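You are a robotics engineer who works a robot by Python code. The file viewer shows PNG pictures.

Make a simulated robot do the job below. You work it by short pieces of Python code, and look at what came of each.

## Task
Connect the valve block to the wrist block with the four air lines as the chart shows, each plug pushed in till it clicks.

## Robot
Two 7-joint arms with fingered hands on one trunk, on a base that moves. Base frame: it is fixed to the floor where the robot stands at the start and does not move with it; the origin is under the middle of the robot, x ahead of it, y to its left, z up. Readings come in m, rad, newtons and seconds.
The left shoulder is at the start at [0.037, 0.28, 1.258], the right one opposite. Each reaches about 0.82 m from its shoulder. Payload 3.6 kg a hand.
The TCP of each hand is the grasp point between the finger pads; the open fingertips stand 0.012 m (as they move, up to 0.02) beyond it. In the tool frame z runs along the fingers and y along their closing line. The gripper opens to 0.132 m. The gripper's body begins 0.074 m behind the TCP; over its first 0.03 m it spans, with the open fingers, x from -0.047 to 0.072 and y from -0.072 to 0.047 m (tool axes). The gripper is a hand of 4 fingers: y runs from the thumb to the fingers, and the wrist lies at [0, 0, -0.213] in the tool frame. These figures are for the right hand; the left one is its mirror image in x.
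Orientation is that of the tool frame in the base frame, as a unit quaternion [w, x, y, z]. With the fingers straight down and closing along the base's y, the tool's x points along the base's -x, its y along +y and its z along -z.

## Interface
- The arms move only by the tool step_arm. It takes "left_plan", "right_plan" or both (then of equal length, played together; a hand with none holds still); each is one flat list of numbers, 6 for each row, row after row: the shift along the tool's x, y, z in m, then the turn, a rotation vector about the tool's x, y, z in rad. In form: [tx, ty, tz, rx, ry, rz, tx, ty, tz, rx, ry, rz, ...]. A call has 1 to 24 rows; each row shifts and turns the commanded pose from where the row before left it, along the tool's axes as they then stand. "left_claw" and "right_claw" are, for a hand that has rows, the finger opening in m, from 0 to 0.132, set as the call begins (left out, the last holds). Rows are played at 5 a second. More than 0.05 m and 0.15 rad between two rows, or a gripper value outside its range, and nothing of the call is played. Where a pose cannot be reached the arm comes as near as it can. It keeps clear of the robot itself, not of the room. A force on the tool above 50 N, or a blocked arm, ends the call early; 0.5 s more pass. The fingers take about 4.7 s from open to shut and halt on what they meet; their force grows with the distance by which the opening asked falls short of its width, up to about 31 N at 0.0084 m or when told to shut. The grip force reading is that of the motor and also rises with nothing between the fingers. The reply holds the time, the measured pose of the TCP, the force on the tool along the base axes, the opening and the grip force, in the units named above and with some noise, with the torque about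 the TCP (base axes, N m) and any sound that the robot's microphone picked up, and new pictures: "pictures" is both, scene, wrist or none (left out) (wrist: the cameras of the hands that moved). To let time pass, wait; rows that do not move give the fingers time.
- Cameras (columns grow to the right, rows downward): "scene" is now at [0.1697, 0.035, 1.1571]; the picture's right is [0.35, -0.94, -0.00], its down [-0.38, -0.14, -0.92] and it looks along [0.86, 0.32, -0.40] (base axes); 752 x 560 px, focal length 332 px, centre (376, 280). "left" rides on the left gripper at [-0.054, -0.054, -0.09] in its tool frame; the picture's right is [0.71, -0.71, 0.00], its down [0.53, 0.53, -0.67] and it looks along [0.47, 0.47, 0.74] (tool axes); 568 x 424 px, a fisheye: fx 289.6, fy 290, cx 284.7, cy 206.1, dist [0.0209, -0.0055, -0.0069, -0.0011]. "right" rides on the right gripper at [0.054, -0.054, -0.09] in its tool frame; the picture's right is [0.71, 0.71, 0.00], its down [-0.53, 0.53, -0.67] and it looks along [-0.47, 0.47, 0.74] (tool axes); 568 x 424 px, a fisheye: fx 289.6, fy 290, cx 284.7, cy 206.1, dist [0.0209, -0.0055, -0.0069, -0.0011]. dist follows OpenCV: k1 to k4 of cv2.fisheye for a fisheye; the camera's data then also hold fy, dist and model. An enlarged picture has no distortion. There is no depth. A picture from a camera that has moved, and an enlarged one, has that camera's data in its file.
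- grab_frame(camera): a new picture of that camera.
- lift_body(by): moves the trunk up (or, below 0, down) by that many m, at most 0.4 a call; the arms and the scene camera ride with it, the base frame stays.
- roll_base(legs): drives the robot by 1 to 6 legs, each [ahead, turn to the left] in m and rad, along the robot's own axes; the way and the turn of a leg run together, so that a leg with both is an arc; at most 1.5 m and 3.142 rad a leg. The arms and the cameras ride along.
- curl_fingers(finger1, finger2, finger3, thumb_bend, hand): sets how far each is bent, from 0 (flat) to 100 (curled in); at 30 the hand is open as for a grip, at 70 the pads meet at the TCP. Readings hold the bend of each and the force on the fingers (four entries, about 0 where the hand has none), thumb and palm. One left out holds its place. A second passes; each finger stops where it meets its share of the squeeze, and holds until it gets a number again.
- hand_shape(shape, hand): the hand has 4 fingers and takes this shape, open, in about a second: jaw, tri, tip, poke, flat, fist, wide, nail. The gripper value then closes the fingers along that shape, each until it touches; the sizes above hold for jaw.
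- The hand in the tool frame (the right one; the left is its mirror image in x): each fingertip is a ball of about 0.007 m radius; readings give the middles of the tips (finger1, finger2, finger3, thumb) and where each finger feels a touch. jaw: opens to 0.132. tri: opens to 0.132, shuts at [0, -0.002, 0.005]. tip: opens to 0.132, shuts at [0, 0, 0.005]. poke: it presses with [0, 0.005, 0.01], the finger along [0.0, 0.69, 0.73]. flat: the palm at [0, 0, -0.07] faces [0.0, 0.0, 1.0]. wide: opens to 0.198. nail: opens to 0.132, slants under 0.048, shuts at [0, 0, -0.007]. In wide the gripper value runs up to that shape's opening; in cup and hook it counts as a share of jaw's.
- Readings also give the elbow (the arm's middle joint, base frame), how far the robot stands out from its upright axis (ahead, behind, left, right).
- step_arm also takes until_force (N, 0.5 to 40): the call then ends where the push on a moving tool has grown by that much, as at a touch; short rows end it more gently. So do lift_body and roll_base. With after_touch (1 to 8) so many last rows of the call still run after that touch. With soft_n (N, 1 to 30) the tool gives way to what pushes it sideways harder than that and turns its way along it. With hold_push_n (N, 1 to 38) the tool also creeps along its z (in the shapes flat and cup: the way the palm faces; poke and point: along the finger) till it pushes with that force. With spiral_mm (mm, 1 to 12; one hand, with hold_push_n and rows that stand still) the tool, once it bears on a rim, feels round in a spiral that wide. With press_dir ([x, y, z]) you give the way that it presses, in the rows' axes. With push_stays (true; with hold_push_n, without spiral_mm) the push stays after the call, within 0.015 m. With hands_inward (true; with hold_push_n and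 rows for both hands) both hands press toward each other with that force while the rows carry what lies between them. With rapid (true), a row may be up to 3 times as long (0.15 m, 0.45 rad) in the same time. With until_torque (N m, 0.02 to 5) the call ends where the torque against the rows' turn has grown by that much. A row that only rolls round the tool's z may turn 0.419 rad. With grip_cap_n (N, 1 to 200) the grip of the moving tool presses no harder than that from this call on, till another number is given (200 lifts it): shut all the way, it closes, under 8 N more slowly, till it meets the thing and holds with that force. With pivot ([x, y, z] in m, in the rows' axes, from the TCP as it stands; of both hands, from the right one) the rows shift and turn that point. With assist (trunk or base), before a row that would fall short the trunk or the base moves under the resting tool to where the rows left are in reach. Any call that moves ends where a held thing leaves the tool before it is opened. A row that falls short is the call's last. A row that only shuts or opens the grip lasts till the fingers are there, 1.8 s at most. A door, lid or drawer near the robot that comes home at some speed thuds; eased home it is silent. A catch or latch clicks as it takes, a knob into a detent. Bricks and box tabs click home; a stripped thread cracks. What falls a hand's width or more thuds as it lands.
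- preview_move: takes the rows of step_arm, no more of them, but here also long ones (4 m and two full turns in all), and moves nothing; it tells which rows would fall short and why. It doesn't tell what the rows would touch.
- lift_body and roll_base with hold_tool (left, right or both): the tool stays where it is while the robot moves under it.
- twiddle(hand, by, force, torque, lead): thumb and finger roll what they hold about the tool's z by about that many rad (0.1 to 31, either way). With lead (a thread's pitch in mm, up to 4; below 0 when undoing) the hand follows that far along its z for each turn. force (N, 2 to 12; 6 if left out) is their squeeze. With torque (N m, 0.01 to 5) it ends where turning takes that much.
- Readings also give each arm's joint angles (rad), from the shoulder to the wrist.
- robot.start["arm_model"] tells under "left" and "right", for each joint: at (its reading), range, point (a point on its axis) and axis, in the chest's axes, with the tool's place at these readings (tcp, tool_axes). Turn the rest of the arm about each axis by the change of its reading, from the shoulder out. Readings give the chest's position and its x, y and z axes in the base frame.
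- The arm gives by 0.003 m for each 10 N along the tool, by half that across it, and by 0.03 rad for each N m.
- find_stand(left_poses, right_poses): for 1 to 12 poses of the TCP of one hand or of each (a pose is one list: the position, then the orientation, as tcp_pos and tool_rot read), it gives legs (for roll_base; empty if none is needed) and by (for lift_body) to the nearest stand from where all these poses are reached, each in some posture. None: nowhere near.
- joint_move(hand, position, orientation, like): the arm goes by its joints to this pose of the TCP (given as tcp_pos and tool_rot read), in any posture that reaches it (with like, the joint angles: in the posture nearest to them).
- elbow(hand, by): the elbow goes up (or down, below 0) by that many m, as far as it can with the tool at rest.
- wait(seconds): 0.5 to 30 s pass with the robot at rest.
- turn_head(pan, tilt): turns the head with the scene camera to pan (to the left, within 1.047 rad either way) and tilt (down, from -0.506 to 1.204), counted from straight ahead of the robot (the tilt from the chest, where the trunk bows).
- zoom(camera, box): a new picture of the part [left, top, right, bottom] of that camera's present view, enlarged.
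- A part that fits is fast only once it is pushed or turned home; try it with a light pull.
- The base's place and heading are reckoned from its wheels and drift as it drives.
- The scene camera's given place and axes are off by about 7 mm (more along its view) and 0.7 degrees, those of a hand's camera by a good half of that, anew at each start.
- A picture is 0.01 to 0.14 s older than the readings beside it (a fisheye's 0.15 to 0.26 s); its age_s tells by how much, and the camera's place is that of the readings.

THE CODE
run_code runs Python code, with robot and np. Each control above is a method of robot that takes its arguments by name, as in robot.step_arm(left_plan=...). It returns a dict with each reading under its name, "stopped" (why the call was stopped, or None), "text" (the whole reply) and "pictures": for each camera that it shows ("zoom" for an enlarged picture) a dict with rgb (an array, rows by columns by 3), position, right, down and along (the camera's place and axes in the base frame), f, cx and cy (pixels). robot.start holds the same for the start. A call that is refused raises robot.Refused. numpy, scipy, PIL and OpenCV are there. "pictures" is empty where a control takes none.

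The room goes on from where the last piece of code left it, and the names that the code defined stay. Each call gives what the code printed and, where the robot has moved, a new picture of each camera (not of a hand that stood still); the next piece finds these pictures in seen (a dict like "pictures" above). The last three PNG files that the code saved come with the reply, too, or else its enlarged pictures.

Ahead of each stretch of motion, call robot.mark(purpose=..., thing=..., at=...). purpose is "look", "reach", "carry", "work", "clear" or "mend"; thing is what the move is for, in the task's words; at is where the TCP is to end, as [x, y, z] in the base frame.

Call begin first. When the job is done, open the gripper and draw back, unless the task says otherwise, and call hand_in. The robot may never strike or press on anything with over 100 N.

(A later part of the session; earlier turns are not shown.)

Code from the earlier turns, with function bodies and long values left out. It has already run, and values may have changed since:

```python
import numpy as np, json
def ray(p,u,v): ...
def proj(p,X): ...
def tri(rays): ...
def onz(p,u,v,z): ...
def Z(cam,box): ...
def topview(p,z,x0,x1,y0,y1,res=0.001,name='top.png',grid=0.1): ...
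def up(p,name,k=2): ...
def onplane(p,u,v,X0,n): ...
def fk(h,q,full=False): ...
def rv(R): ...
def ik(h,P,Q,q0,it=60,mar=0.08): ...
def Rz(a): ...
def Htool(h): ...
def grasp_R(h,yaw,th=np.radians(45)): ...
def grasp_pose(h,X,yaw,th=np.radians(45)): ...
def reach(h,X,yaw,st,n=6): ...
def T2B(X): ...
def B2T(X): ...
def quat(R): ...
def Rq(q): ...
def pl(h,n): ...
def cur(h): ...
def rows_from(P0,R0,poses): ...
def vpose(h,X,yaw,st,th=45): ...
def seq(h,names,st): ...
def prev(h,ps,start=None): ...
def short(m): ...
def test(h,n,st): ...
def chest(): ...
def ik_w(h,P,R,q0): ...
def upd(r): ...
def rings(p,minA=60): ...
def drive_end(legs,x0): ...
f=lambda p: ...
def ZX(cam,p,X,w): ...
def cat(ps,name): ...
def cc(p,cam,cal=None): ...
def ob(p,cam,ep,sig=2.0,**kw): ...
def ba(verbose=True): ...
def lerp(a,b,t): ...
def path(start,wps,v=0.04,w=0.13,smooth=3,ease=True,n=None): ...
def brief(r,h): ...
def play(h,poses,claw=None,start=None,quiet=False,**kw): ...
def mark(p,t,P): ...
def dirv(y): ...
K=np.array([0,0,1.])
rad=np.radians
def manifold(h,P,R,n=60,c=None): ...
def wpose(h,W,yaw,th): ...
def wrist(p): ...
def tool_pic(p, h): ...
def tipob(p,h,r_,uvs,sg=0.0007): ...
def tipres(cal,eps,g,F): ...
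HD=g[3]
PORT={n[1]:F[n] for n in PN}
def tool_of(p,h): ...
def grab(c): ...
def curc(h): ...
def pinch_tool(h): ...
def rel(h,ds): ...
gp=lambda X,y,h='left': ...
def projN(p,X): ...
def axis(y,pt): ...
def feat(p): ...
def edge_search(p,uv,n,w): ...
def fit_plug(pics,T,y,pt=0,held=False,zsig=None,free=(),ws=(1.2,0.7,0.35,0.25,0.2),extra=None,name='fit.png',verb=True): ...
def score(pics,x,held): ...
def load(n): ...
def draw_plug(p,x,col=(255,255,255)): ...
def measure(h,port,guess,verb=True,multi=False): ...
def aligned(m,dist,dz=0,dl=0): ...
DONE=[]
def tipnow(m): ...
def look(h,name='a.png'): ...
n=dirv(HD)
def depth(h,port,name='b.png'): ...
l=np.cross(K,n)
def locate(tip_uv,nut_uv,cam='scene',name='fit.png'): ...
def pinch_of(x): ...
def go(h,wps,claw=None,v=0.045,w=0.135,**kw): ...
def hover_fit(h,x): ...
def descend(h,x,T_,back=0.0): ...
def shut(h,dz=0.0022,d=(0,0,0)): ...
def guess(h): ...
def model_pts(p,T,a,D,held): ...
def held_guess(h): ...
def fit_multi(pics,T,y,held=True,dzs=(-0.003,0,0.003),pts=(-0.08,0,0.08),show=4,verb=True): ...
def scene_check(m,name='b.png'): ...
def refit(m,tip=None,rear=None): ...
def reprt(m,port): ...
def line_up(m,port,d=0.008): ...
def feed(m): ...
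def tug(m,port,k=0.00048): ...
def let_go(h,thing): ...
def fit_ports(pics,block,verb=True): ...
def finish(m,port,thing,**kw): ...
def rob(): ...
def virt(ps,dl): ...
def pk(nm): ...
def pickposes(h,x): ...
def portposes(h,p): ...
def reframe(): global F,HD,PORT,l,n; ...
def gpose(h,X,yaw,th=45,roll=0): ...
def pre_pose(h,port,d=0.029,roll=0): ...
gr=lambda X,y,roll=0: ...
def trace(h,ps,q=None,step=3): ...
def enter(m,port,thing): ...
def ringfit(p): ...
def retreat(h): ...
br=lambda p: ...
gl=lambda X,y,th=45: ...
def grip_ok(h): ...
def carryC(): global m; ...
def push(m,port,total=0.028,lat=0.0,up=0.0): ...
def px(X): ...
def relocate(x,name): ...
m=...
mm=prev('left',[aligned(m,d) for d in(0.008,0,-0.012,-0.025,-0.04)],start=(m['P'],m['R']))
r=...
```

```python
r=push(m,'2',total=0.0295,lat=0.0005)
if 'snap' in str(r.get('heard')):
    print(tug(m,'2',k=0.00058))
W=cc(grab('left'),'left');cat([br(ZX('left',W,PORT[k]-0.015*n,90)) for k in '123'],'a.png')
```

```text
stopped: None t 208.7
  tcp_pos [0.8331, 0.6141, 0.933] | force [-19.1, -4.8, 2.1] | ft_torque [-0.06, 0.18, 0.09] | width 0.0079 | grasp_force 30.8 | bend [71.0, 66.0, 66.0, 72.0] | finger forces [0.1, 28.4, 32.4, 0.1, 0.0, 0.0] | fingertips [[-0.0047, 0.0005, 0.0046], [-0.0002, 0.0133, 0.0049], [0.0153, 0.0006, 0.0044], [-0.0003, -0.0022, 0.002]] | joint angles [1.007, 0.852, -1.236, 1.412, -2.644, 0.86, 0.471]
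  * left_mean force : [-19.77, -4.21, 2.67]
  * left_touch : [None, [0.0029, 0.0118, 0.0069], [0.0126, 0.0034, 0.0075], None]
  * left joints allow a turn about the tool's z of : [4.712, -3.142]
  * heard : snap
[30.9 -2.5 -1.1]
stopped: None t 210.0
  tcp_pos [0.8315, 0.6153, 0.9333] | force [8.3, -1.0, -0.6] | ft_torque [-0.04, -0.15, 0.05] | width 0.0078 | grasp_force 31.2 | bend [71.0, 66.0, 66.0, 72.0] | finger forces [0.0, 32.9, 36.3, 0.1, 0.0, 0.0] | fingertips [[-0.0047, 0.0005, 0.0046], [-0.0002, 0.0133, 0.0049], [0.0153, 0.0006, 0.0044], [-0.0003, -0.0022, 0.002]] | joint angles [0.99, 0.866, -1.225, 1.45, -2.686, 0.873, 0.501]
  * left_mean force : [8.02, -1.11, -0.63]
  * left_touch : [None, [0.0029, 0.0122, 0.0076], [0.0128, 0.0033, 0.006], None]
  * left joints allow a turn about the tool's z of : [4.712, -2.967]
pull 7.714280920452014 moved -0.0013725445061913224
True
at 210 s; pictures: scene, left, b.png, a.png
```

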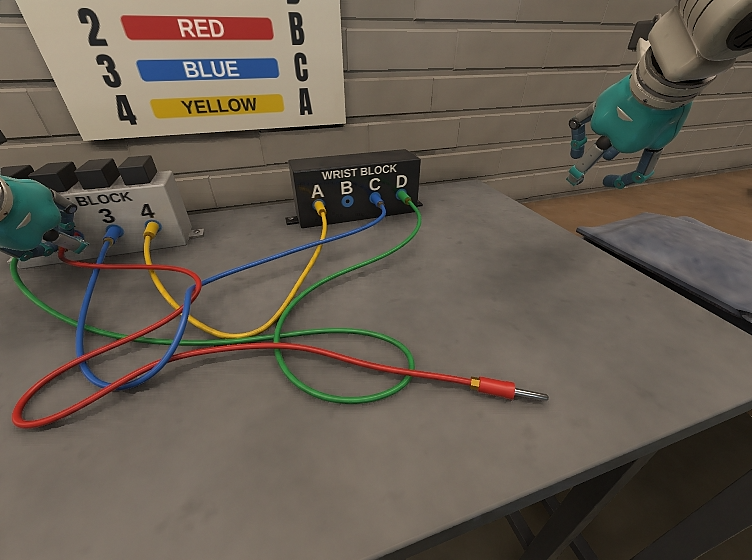

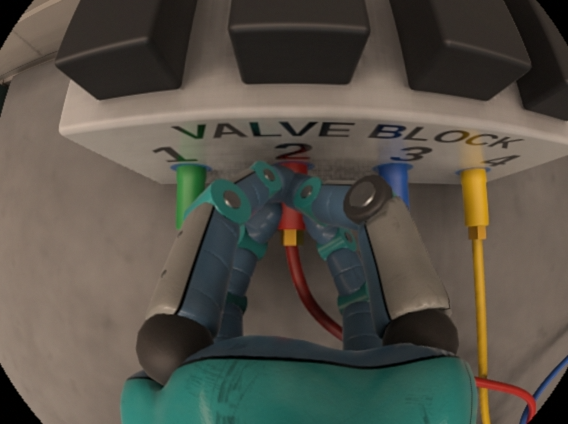

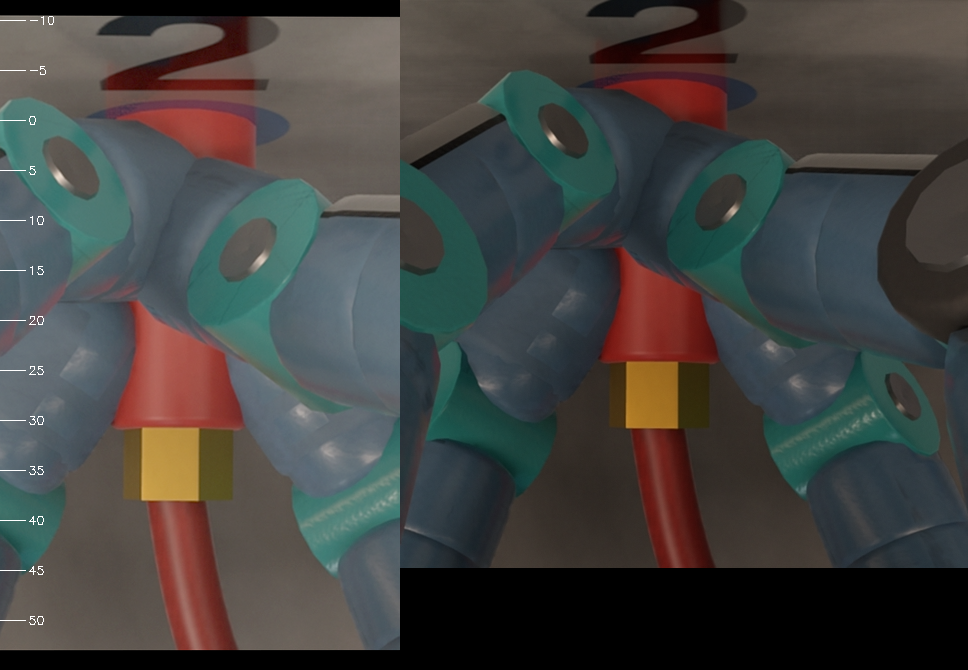

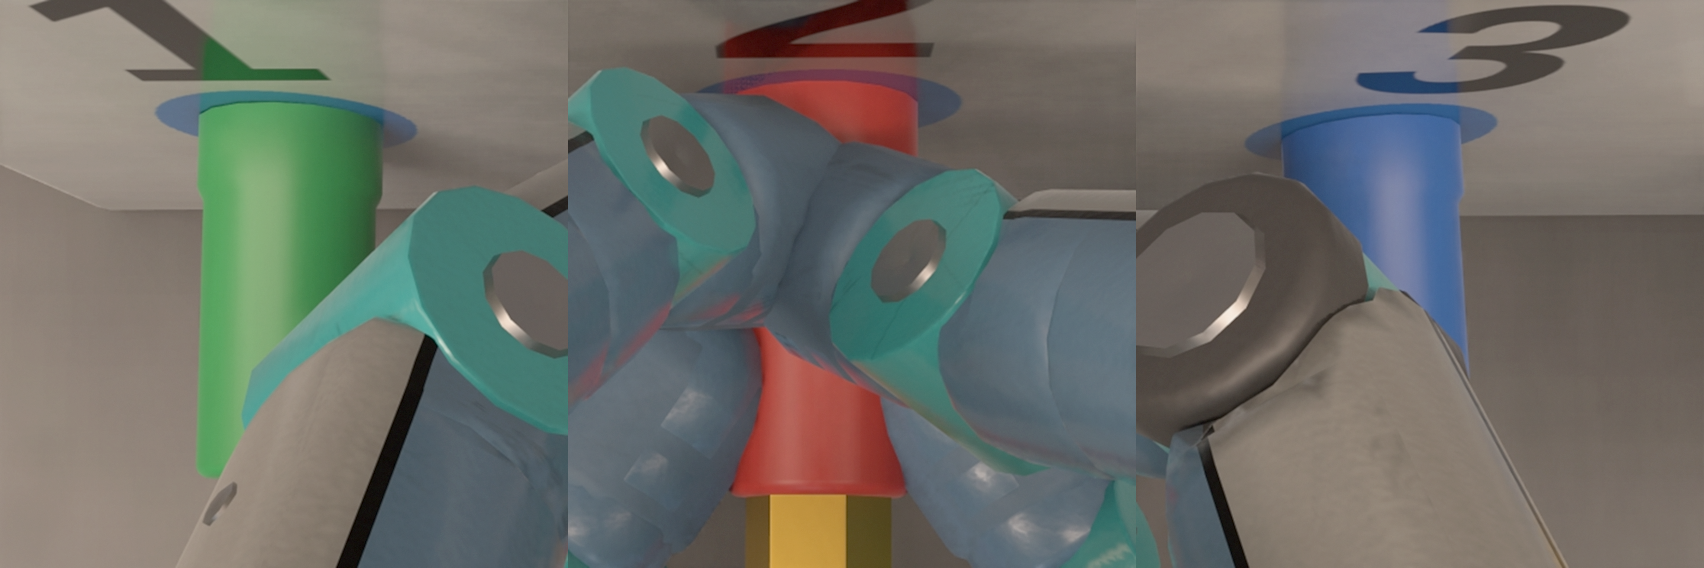

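```python
let_go('left','red plug in port 2');DONE.append('2')
xRn=locate((548,399),(476,382));X=pinch_of(xRn);y=xRn[3]
wl=retreat('left')+[gpose('left',(0.70,0.64,1.06),HD,45)]
wr=[gr((0.67,0.06,0.975),-60),grasp_pose('right',X+[0.025,0,0.055],y+0.2),grasp_pose('right',X+0.03*K,y)]
pl_=path(cur('left'),wl,v=0.035,w=0.12);pr_=path(cur('right'),wr,v=0.04,w=0.13);print(len(pl_),len(pr_));pl_+=[pl_[-1]]*(len(pr_)-len(pl_))
more=[grasp_pose('right',X-0.004*K,y),grasp_pose('right',X+0.04*K,y),gr((0.68,0.10,0.965),-55),gr((0.80,0.18,0.97),-5),pre_pose('right','B',0.03),pre_pose('right','B',-0.042)]
r=robot.preview_move(left_plan=rows_from(*cur('left'),pl_+[pl_[-1]]*len(more)),right_plan=rows_from(*cur('right'),pr_+more));print(r['text'])
if not any('fall short' in k and v for k,v in r.items()):
    mark('reach','second red air line plug',gpose('right',X,y)[0])
    r=upd(robot.step_arm(left_plan=rows_from(*cur('left'),pl_),right_plan=rows_from(*cur('right'),pr_),left_claw=0.08,right_claw=0.040));brief(r,'right')
    print(cur('right')[0]-wr[-1][0]);xr,T_=hover_fit('right',xRn)
```

```text
stopped: None t 211.3
  tcp_pos [0.8277, 0.6147, 0.9315] | force [0.2, 0.6, -0.9] | ft_torque [0.02, 0.01, 0.0] | width 0.0001 | grasp_force 0.2 | bend [68.0, 59.0, 59.0, 69.0] | finger forces [0.1, 0.0, 0.1, 0.0, 0.1, 0.0] | fingertips [[-0.0094, -0.0003, 0.0058], [0.0, 0.0259, 0.0041], [0.0251, -0.0001, 0.0056], [0.0002, -0.0074, 0.0044]] | joint angles [0.988, 0.871, -1.227, 1.461, -2.681, 0.878, 0.499]
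  * left_mean force : [2.57, -0.04, 0.03]
   {'stem': (20, -0.6), 'tip': (7, 0.3), 'front': (13, -0.2), 'rear': (9, -0.4), 'nut': (2, 1.5), 'collar': (5, 0.1), 'body': (10, 0.2)}
plug [ 0.5241  0.0801  0.8864 -1.9535 -0.0351] yaw deg -111.92570148304425
7 14
every row is in reach
left fingertips at the last pose, as now bent (base frame): [[0.713, 0.649, 1.074], [0.693, 0.658, 1.057], [0.7, 0.622, 1.058], [0.714, 0.637, 1.075]]
right fingertips at the last pose, as now bent (base frame): [[0.933, 0.205, 0.949], [0.908, 0.201, 0.92], [0.901, 0.238, 0.92], [0.926, 0.242, 0.948]]
stopped: None t 214.6
  tcp_pos [0.5404, 0.1216, 0.9317] | force [-0.7, 0.7, 0.3] | ft_torque [0.01, 0.02, 0.03] | width 0.0396 | grasp_force 0.0 | bend [58.0, 58.0, 58.0, 58.0] | finger forces [0.0, 0.0, 0.0, 0.1, 0.0, 0.1] | fingertips [[0.0277, -0.0003, 0.0047], [0.0, 0.0273, 0.0053], [-0.0264, -0.0004, 0.0044], [-0.0003, -0.0263, 0.0058]] | joint angles [1.569, 0.34, -1.894, 1.592, -1.271, 1.679, 2.723]
  * left joints allow a turn about the tool's z of : [4.189, -3.316]
  * right joints allow a turn about the tool's z of : [0.349, -5.76]
[-0.0008 -0.0008  0.0003]
   {'stem': (10, -0.4), 'tip': (7, 0.2), 'front': (13, -0.5), 'rear': (9, -0.4), 'nut': (5, -0.0), 'collar': (6, 0.2), 'body': (14, 0.3)}
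plug [ 0.5218  0.081   0.8873 -1.971  -0.0167] moved by [-0.0023  0.0009  0.0009 -0.0175]
at 215 s; pictures: scene, right, left, fit.png
```

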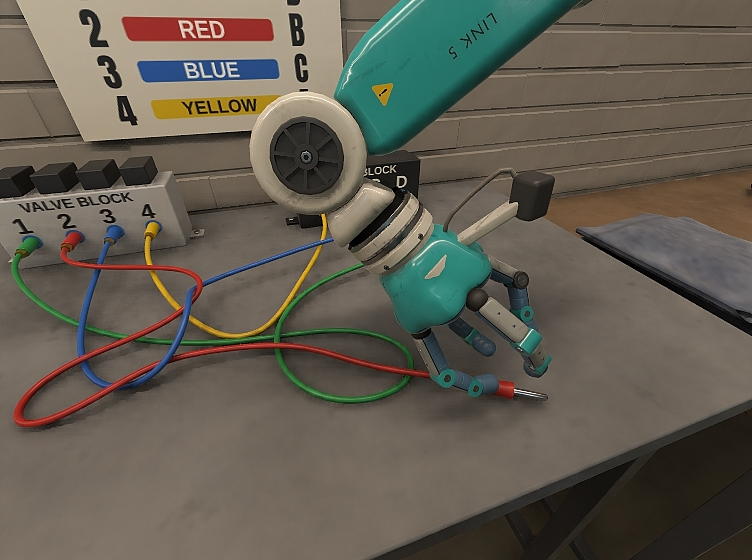

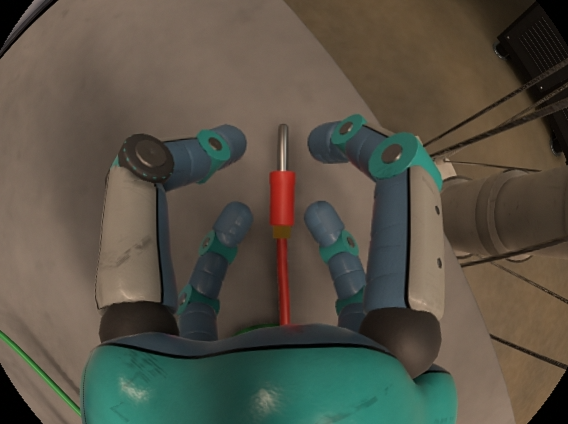

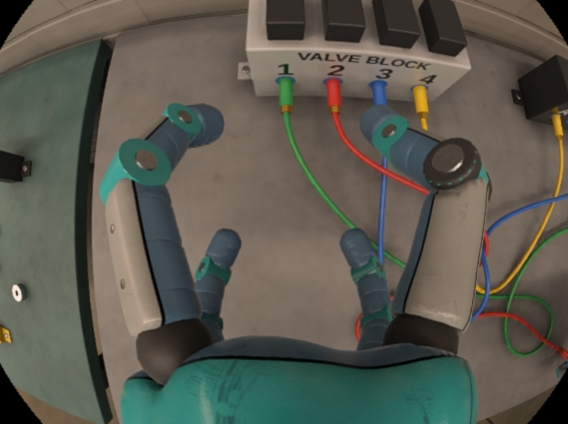

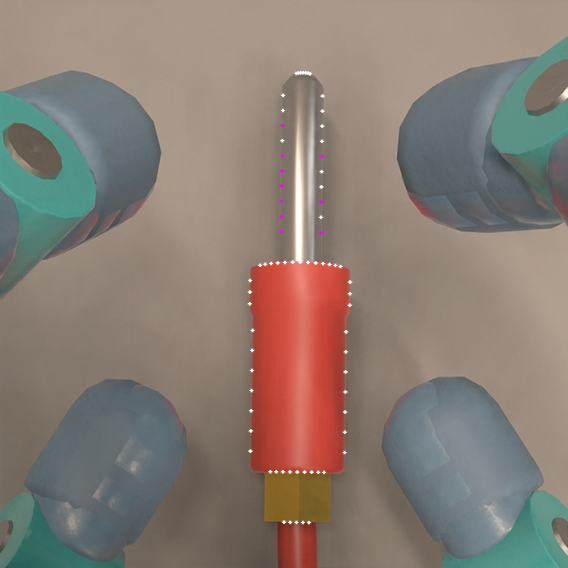

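```python
r=descend('right',xr,T_,back=0.002)
```

```text
stopped: stopped in row 8 (right hand): the force on the tool changed by as much as was asked; the commanded pose now lies on the row's line, as far along as the tool got t 217.1
  tcp_pos [0.5395, 0.1234, 0.9015] | force [-0.6, 0.0, 1.2] | ft_torque [0.04, -0.01, 0.0] | width 0.0331 | grasp_force 0.1 | bend [61.0, 61.0, 61.0, 60.0] | finger forces [0.0, 0.4, 0.8, 0.0, 0.0, 0.0] | fingertips [[0.0217, 0.0003, 0.0045], [0.0006, 0.0222, 0.0044], [-0.022, 0.0, 0.0056], [-0.0009, -0.0226, 0.0051]] | joint angles [1.511, 0.3, -1.918, 1.513, -1.299, 1.648, 2.698]
  * right_touch : [None, [-0.0042, 0.0265, 0.0083], [-0.0269, 0.003, 0.0089], None]
  * right joints allow a turn about the tool's z of : [0.349, -5.585]
  * stopped in row 8 (right hand) : the force on the tool changed by as much as was asked; the commanded pose now lies on the row's line, as far along as the tool got
tool-goal mm [-0.7 -0.7  0.9]
at 217 s; pictures: scene, right, a.png
```

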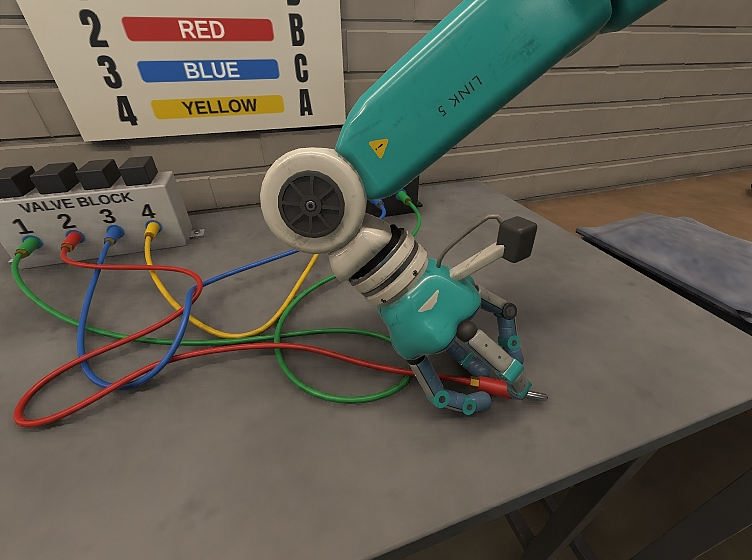

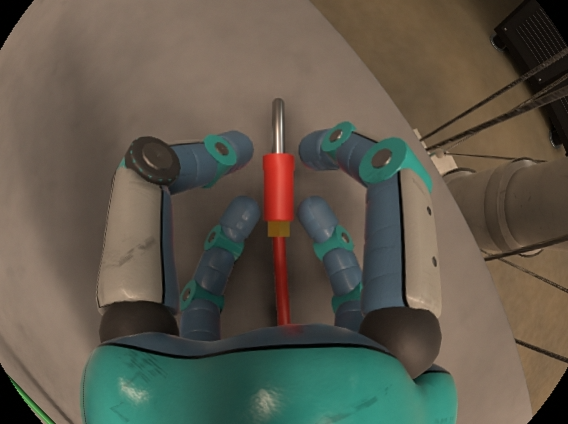

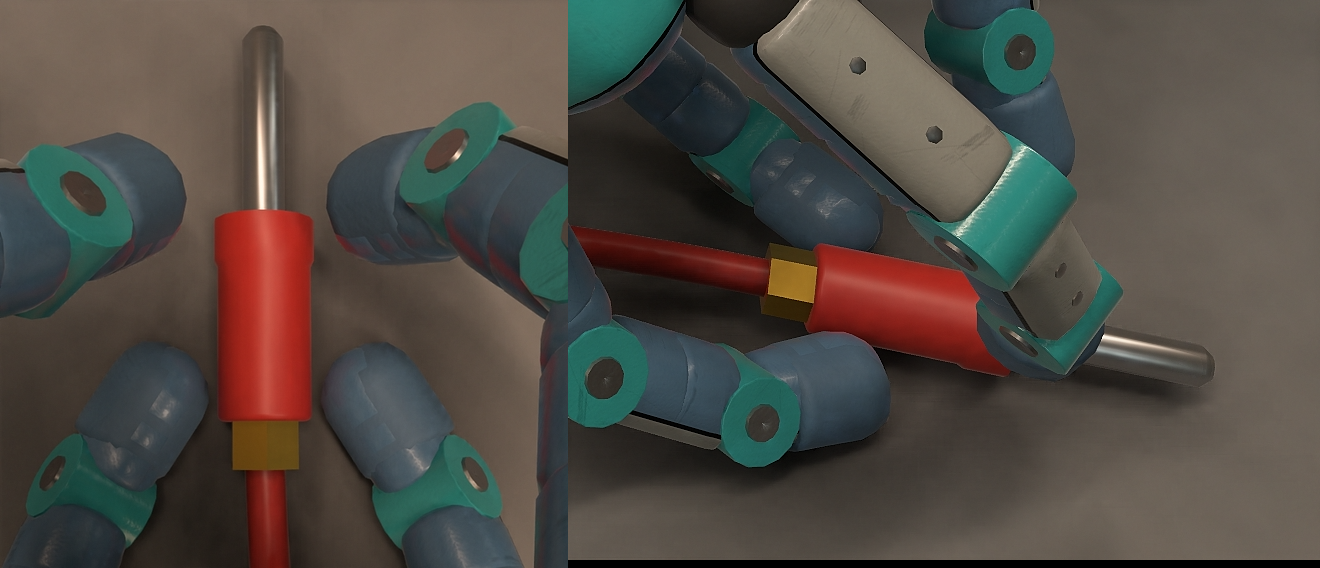

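```python
r=shut('right',0.0022)
print(grip_ok('right'))
print(r['text'][:1800])
```

```text
stopped: None t 218.9
  tcp_pos [0.5402, 0.1245, 0.8997] | force [-0.8, -0.9, 3.2] | ft_torque [-0.09, 0.02, -0.06] | width 0.0072 | grasp_force 31.3 | bend [70.0, 67.0, 65.0, 71.0] | finger forces [0.0, 21.7, 21.7, 0.1, 0.0, 0.1] | fingertips [[0.0039, 0.0006, 0.0044], [0.0008, 0.0129, 0.0045], [-0.0167, -0.0003, 0.0041], [-0.0008, -0.004, 0.003]] | joint angles [1.508, 0.3, -1.92, 1.511, -1.3, 1.646, 2.698]
  * right_mean force : [-0.19, -0.04, 2.16]
  * right_touch : [None, [-0.0031, 0.012, 0.0046], [-0.0135, 0.0019, 0.004], None]
  * right joints allow a turn about the tool's z of : [0.349, -5.585]
[0.5414 0.1244 0.9014]
True
time_s: 218.9
left_tcp_pos: [0.7036, 0.6412, 1.0742]
left_tool_rot: [0.365, -0.425, 0.82, -0.117]
left_force: [-0.1, -0.3, -0.5]
left_mean force: [-0.11, 0.07, 0.01]
left_ft_torque: [-0.01, 0.01, 0.0]
left_width: 0.0794
left_grasp_force: 0.1
left_shape: jaw
left_bend: [46.0, 46.0, 46.0, 46.0]
left_finger forces: [0.0, 0.1, 0.0, 0.0, 0.0, 0.0]
left_fingertips: [[-0.0458, 0.0, 0.0043], [-0.0008, 0.046, 0.0054], [0.0463, -0.0001, 0.0053], [0.0002, -0.0465, 0.0053]]
left_joint angles: [1.058, 1.358, -1.105, 2.126, -2.375, 1.143, 0.517]
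left_elbow: [0.36, 0.8245, 1.2616]
right_tcp_pos: [0.5402, 0.1245, 0.8997]
right_tool_rot: [-0.216, -0.179, 0.907, -0.315]
right_force: [-0.8, -0.9, 3.2]
right_mean force: [-0.19, -0.04, 2.16]
right_ft_torque: [-0.09, 0.02, -0.06]
right_width: 0.0072
right_grasp_force: 31.3
right_shape: jaw
right_bend: [70.0, 67.0, 65.0, 71.0]
right_finger forces: [0.0, 21.7, 21.7, 0.1, 0.0, 0.1]
right_fingertips: [[0.0039, 0.0006, 0.0044], [0.0008, 0.0129, 0.0045], [-0.0167, -0.0003, 0.0041], [-0.0008, -0.004, 0.003]]
right_touch: [-, [-0.0031, 0.012, 0.0046], [-0.0135, 0.0019, 0.004], -]
right_joint angles: [1.508, 0.3, -1.92, 1.511, -1.3, 1.646, 2.698]
right_elbow: [0.58, 0.0339, 1.2282]
right joints allow a turn about the tool's z of: [0.349, -5.585]
trunk travel left (down, up): [-0.525, 0.15]
robot x, y, heading: [0.2053, 0.2605, 0.076]
stands out: [0.57, 0.26, 0.617, 0.346]
chest position: [0.2094, 0.2612, 1.2485]
chest axes: [[0.9966, 0.0825, -0.0072], [-0.0825, 0.9966, 0.0], [0.0071, 0.0006, 1.0]]
head pan, tilt: [-0.25, 0.618]
at 219 s; pictures: scene, right, a.png
```

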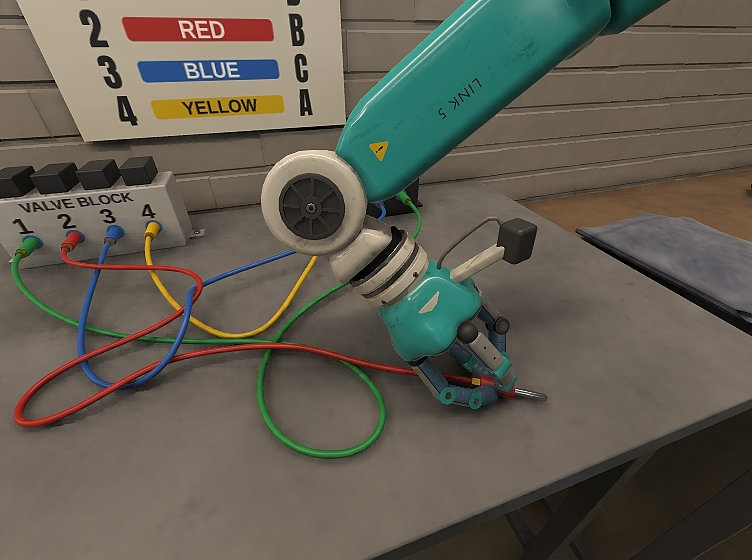

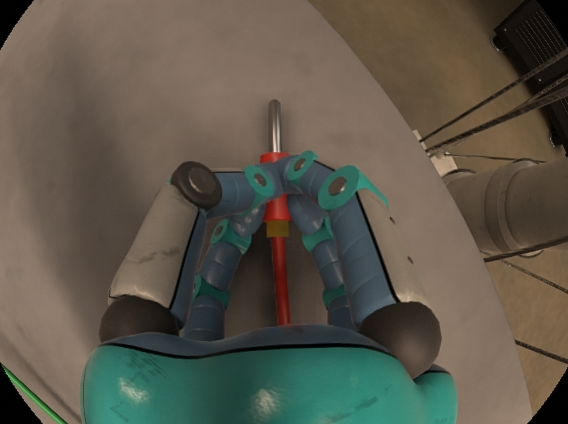

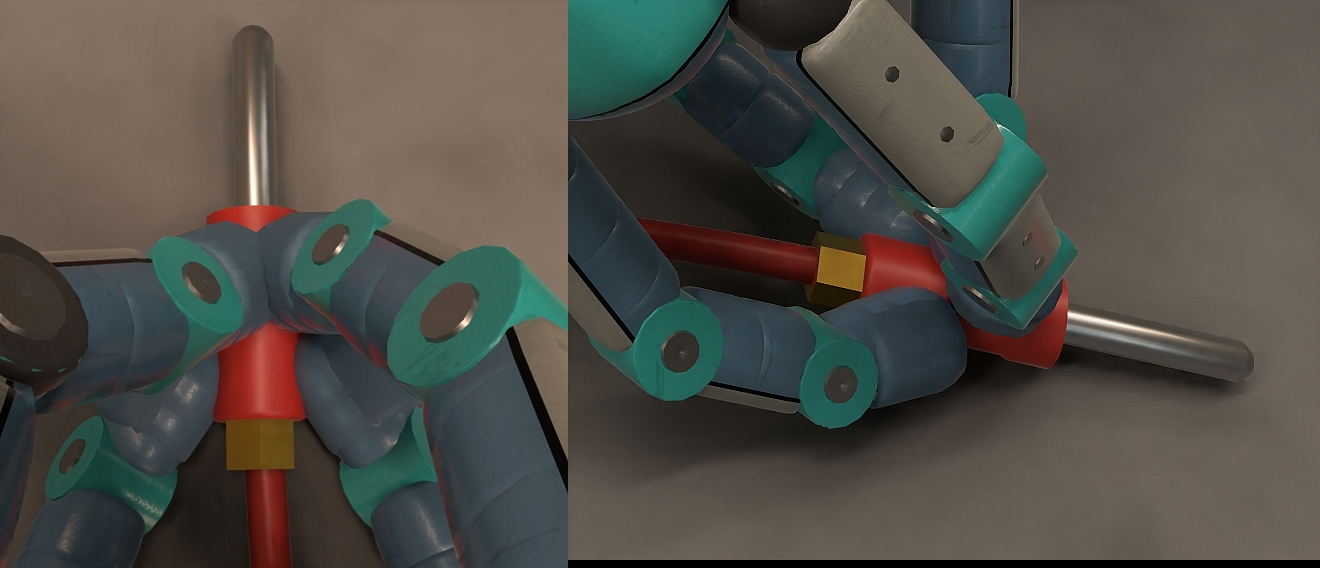

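```python
mark('carry','second red plug to wrist block port B',pre_pose('right','B',-0.03)[0])
P,R=cur('right')
r=go('right',[(P+0.04*K,R),gr((0.68,0.10,0.965),-55),gr((0.80,0.18,0.97),-5),pre_pose('right','B',0.032)],v=0.03,w=0.11,claw=0.0)
print(grip_ok('right'))
m=measure('right','B',held_guess('right'),multi=True);scene_check(m)
```

```text
22 rows None
stopped: None t 224.1
  tcp_pos [0.8407, 0.2084, 0.9363] | force [-0.3, 0.9, -0.4] | ft_torque [-0.02, 0.03, -0.02] | width 0.0081 | grasp_force 21.5 | bend [71.0, 67.0, 66.0, 68.0] | finger forces [0.0, 24.0, 25.3, 0.0, 0.0, 0.0] | fingertips [[0.0039, 0.0006, 0.0044], [0.0008, 0.0129, 0.0045], [-0.0144, 0.0002, 0.0034], [-0.0005, -0.0031, 0.0029]] | joint angles [1.662, 0.436, -2.154, 1.428, -2.548, 0.728, 1.283]
  * right_touch : [None, [-0.0034, 0.0124, 0.0048], [-0.0133, 0.0029, 0.0041], None]
  * right joints allow a turn about the tool's z of : [2.618, -4.712]
True
    cand 67.8 [ 0.888   0.2198  0.9231  0.2023 -0.0524]
    cand 67.7 [ 0.888   0.2198  0.9231  0.2028 -0.0515]
    cand 67.5 [ 0.8879  0.2198  0.9231  0.2004 -0.0508]
   {'stem': (20, 0.5), 'tip': (7, -0.0), 'front': (13, -0.0), 'rear': (9, -0.3), 'nut': (4, 0.9), 'body': (2, 0.6), 'collar': (3, -0.3)}
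   {'stem': (20, 0.7), 'tip': (7, 0.2), 'front': (11, -0.3), 'rear': (0, -0.1), 'nut': (0, -0.2), 'body': (0, -0.7), 'collar': (3, -0.2)}
   {'stem': (0, -0.0), 'tip': (0, -0.0), 'front': (11, -0.3), 'rear': (9, -0.6), 'nut': (1, 1.3), 'body': (1, 0.3), 'collar': (3, -0.7)}
ports ['B'] [0.9175 0.2256 0.9212 0.1738 0.0105] d [-0.0017  0.0027  0.0009] mad 0.12 ring 10.53
tip-port mm [-30.21  -0.7    2.19] yaw 0.0291 pitch -0.0574  in tool [0.0217 0.0018 0.0461] [0.6174 0.0282 0.7861]
at 224 s; pictures: scene, right, fit.png, b.png
```

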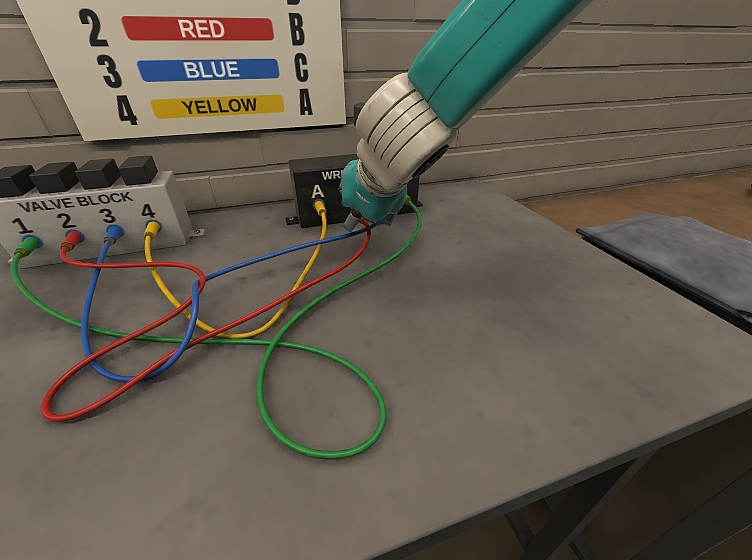

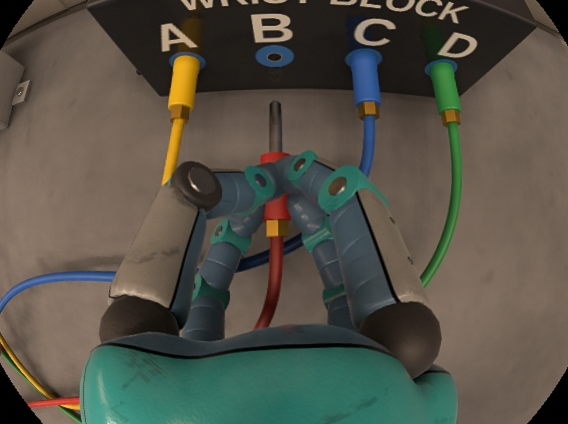

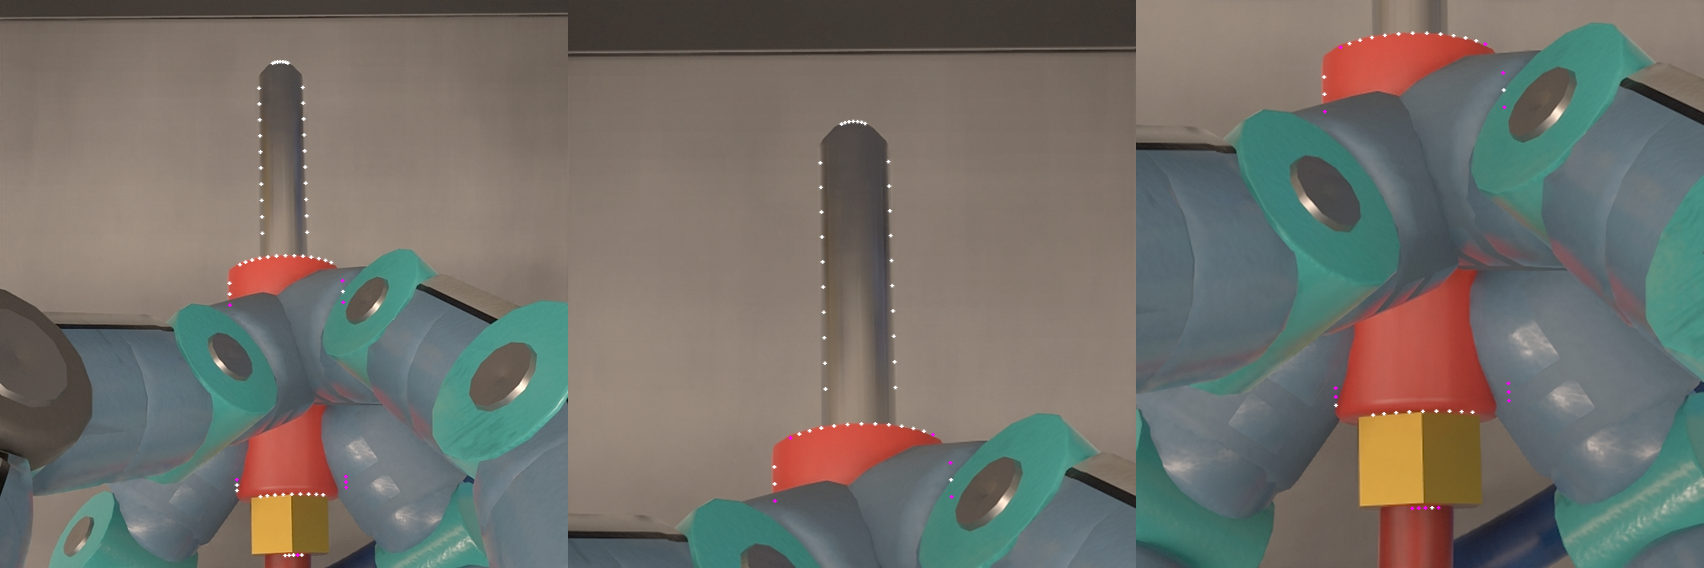

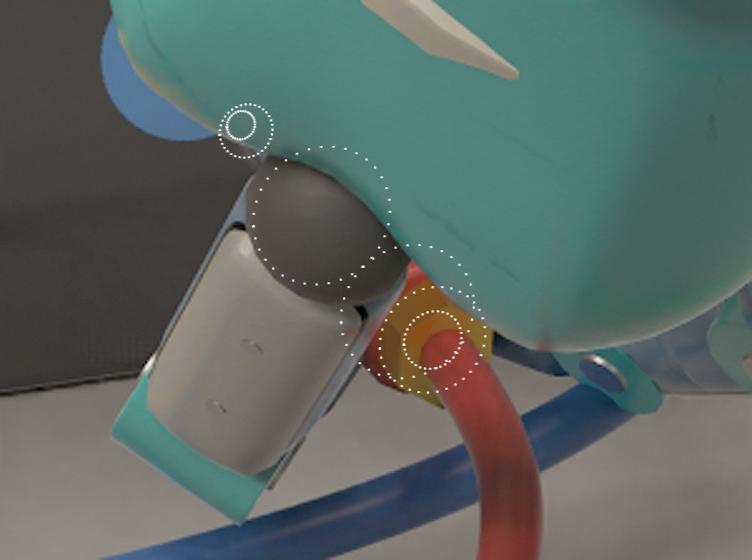

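```python
x=enter(m,'B','push second red plug into port B')
```

```text
None
ports ['B'] [0.9187 0.2237 0.9202 0.1699 0.0105] d [-0.0005  0.0009 -0.0001] mad 0.18 ring 10.529
tip-port mm [-7.65  0.86  1.31] 0.0012075222590471335 0.004395971533169749
stopped: None t 228.4
  tcp_pos [0.8785, 0.2161, 0.9314] | force [-3.6, -1.1, 1.1] | ft_torque [-0.01, -0.02, -0.06] | width 0.0081 | grasp_force 31.5 | bend [71.0, 67.0, 66.0, 71.0] | finger forces [0.0, 29.5, 29.4, 0.0, 0.0, 0.0] | fingertips [[0.0039, 0.0006, 0.0044], [0.0008, 0.0129, 0.0045], [-0.0144, 0.0002, 0.0034], [0.0007, -0.0032, 0.0018]] | joint angles [1.592, 0.356, -2.133, 1.203, -2.545, 0.679, 1.239]
  * right_touch : [None, [-0.0031, 0.0115, 0.006], [-0.0139, 0.0022, 0.0043], None]
  * right joints allow a turn about the tool's z of : [2.443, -4.538]
[ 8.3 -0.6 -0.4]
at 228 s; pictures: scene, right, b.png, a.png
```

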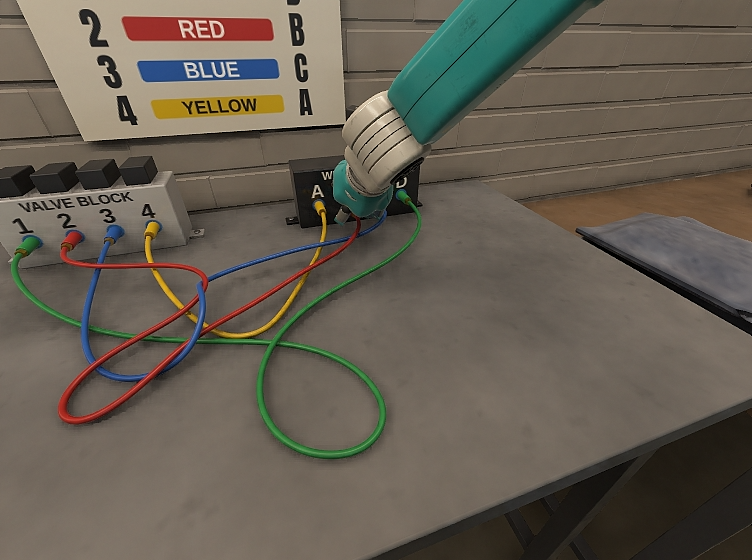

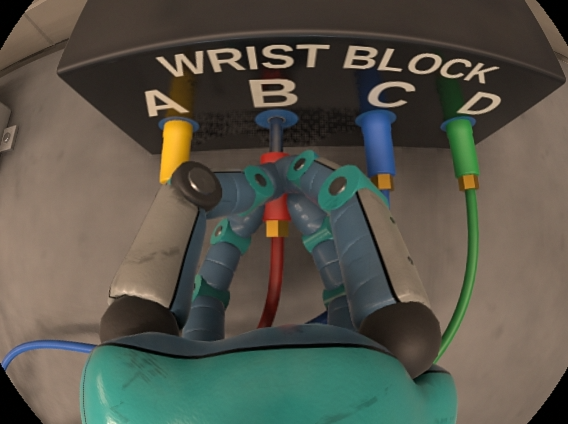

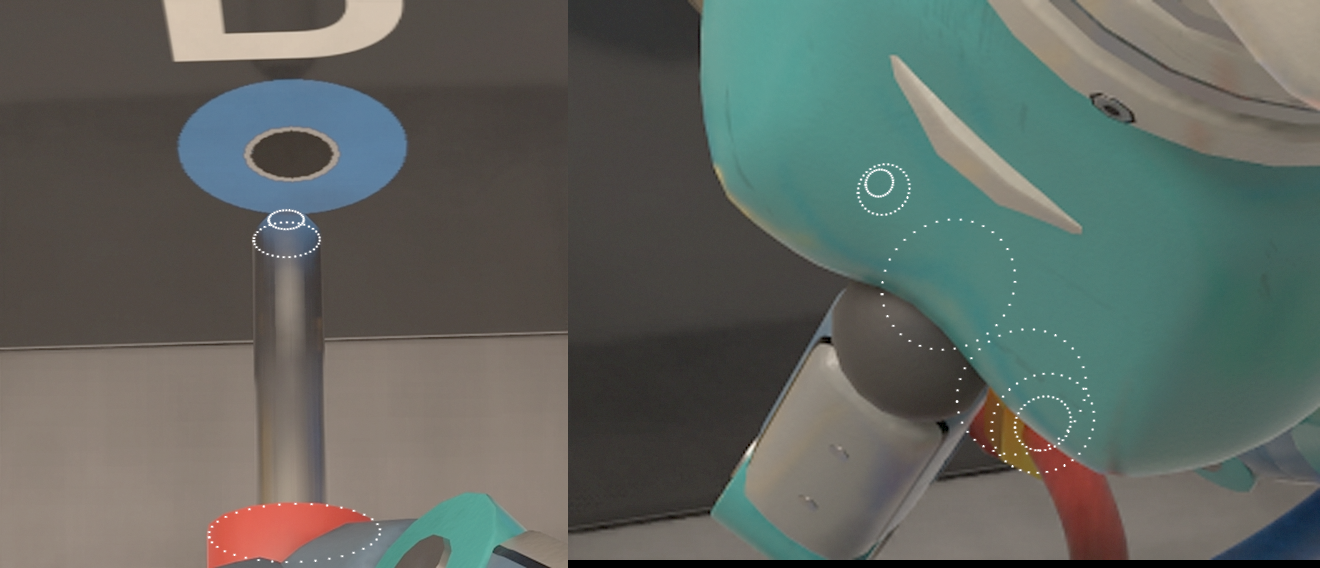

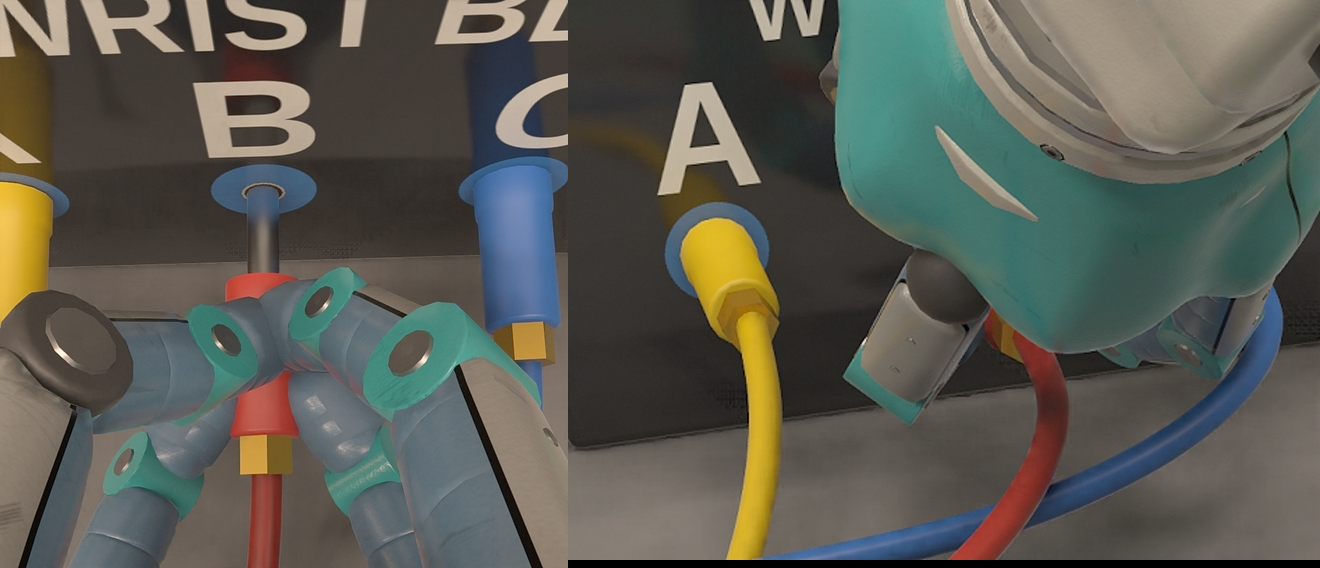

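```python
r=push(m,'B',total=0.029)
W=cc(grab('right'),'right');cat([br(ZX('right',W,PORT[k]-0.015*n,90)) for k in 'ABC'],'a.png')
```

```text
stopped: None t 231.6
  tcp_pos [0.8994, 0.2183, 0.9321] | force [-22.8, -8.8, 4.7] | ft_torque [-0.07, 0.14, -0.08] | width 0.0082 | grasp_force 31.4 | bend [71.0, 67.0, 66.0, 68.0] | finger forces [0.0, 32.4, 29.8, 0.0, 0.0, 0.1] | fingertips [[0.0039, 0.0006, 0.0044], [-0.0002, 0.014, 0.0038], [-0.0144, 0.0002, 0.0034], [0.0007, -0.0032, 0.0018]] | joint angles [1.581, 0.293, -2.162, 1.037, -2.412, 0.581, 1.129]
  * right_mean force : [-23.86, -9.41, 4.86]
  * right_touch : [None, [-0.0032, 0.0108, 0.0062], [-0.0133, 0.0026, 0.0049], None]
  * right joints allow a turn about the tool's z of : [2.618, -4.363]
  * heard : snap
[30.7  0.3 -0.1]
at 232 s; pictures: scene, right, left, b.png, a.png
```

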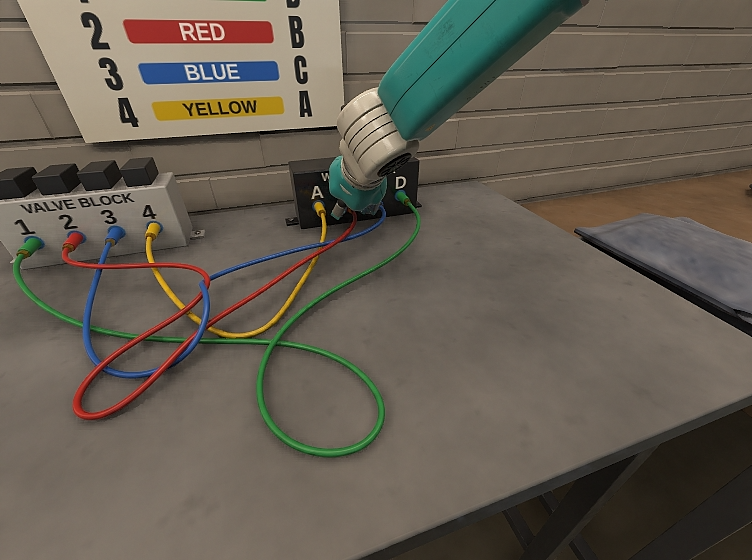

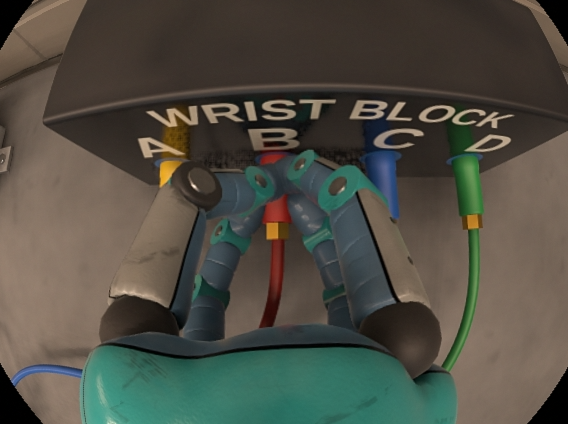

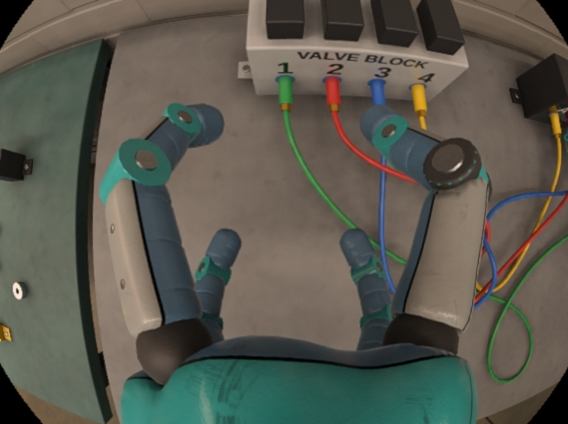

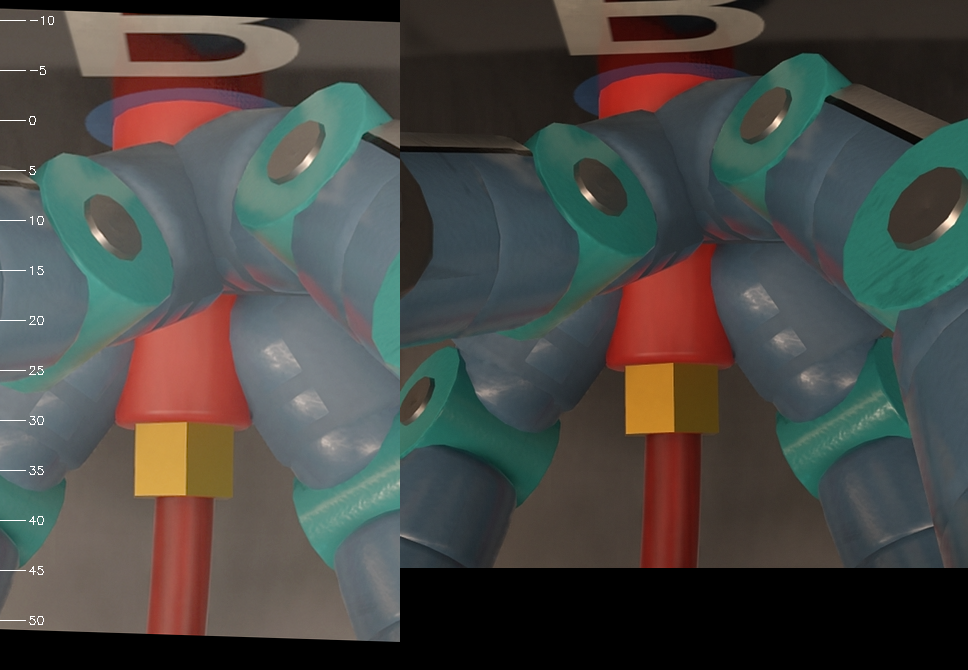

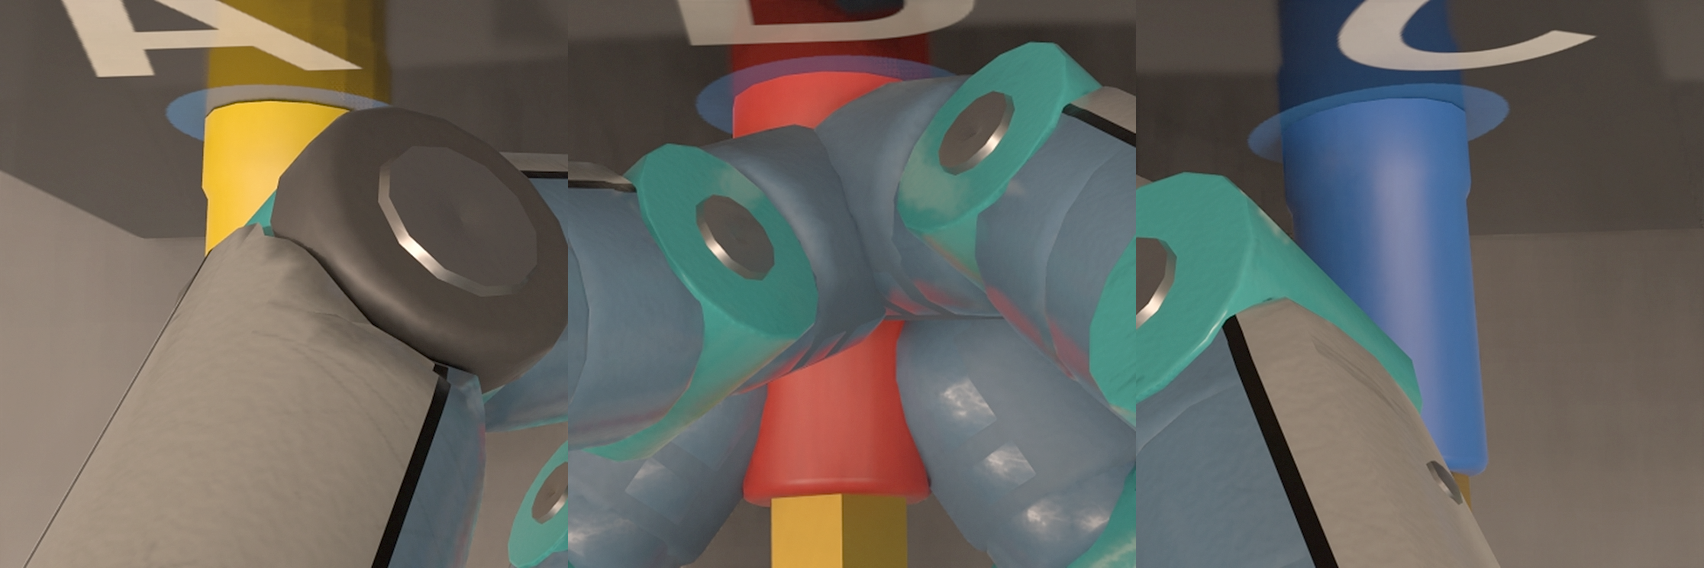

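```python
x=tug(m,'B',k=0.0006)
W=cc(grab('right'),'right');cat([br(ZX('right',W,PORT[k]-0.015*n,90)) for k in 'ABC'],'a.png')
```

```text
stopped: None t 232.9
  tcp_pos [0.8981, 0.2192, 0.9325] | force [9.2, 2.6, 1.3] | ft_torque [0.02, -0.11, 0.03] | width 0.0081 | grasp_force 30.7 | bend [71.0, 67.0, 66.0, 68.0] | finger forces [0.0, 33.7, 33.0, 0.0, 0.0, 0.0] | fingertips [[0.0039, 0.0006, 0.0044], [-0.0001, 0.0131, 0.004], [-0.0144, 0.0002, 0.0034], [0.0007, -0.0032, 0.0018]] | joint angles [1.583, 0.319, -2.145, 1.098, -2.489, 0.625, 1.185]
  * right_mean force : [8.89, 2.4, 1.14]
  * right_touch : [None, [-0.003, 0.012, 0.0063], [-0.0132, 0.002, 0.0038], None]
  * right joints allow a turn about the tool's z of : [2.618, -4.538]
pull 9.168695082326725 moved -0.001127950845273855
at 233 s; pictures: scene, left, b.png, a.png
```

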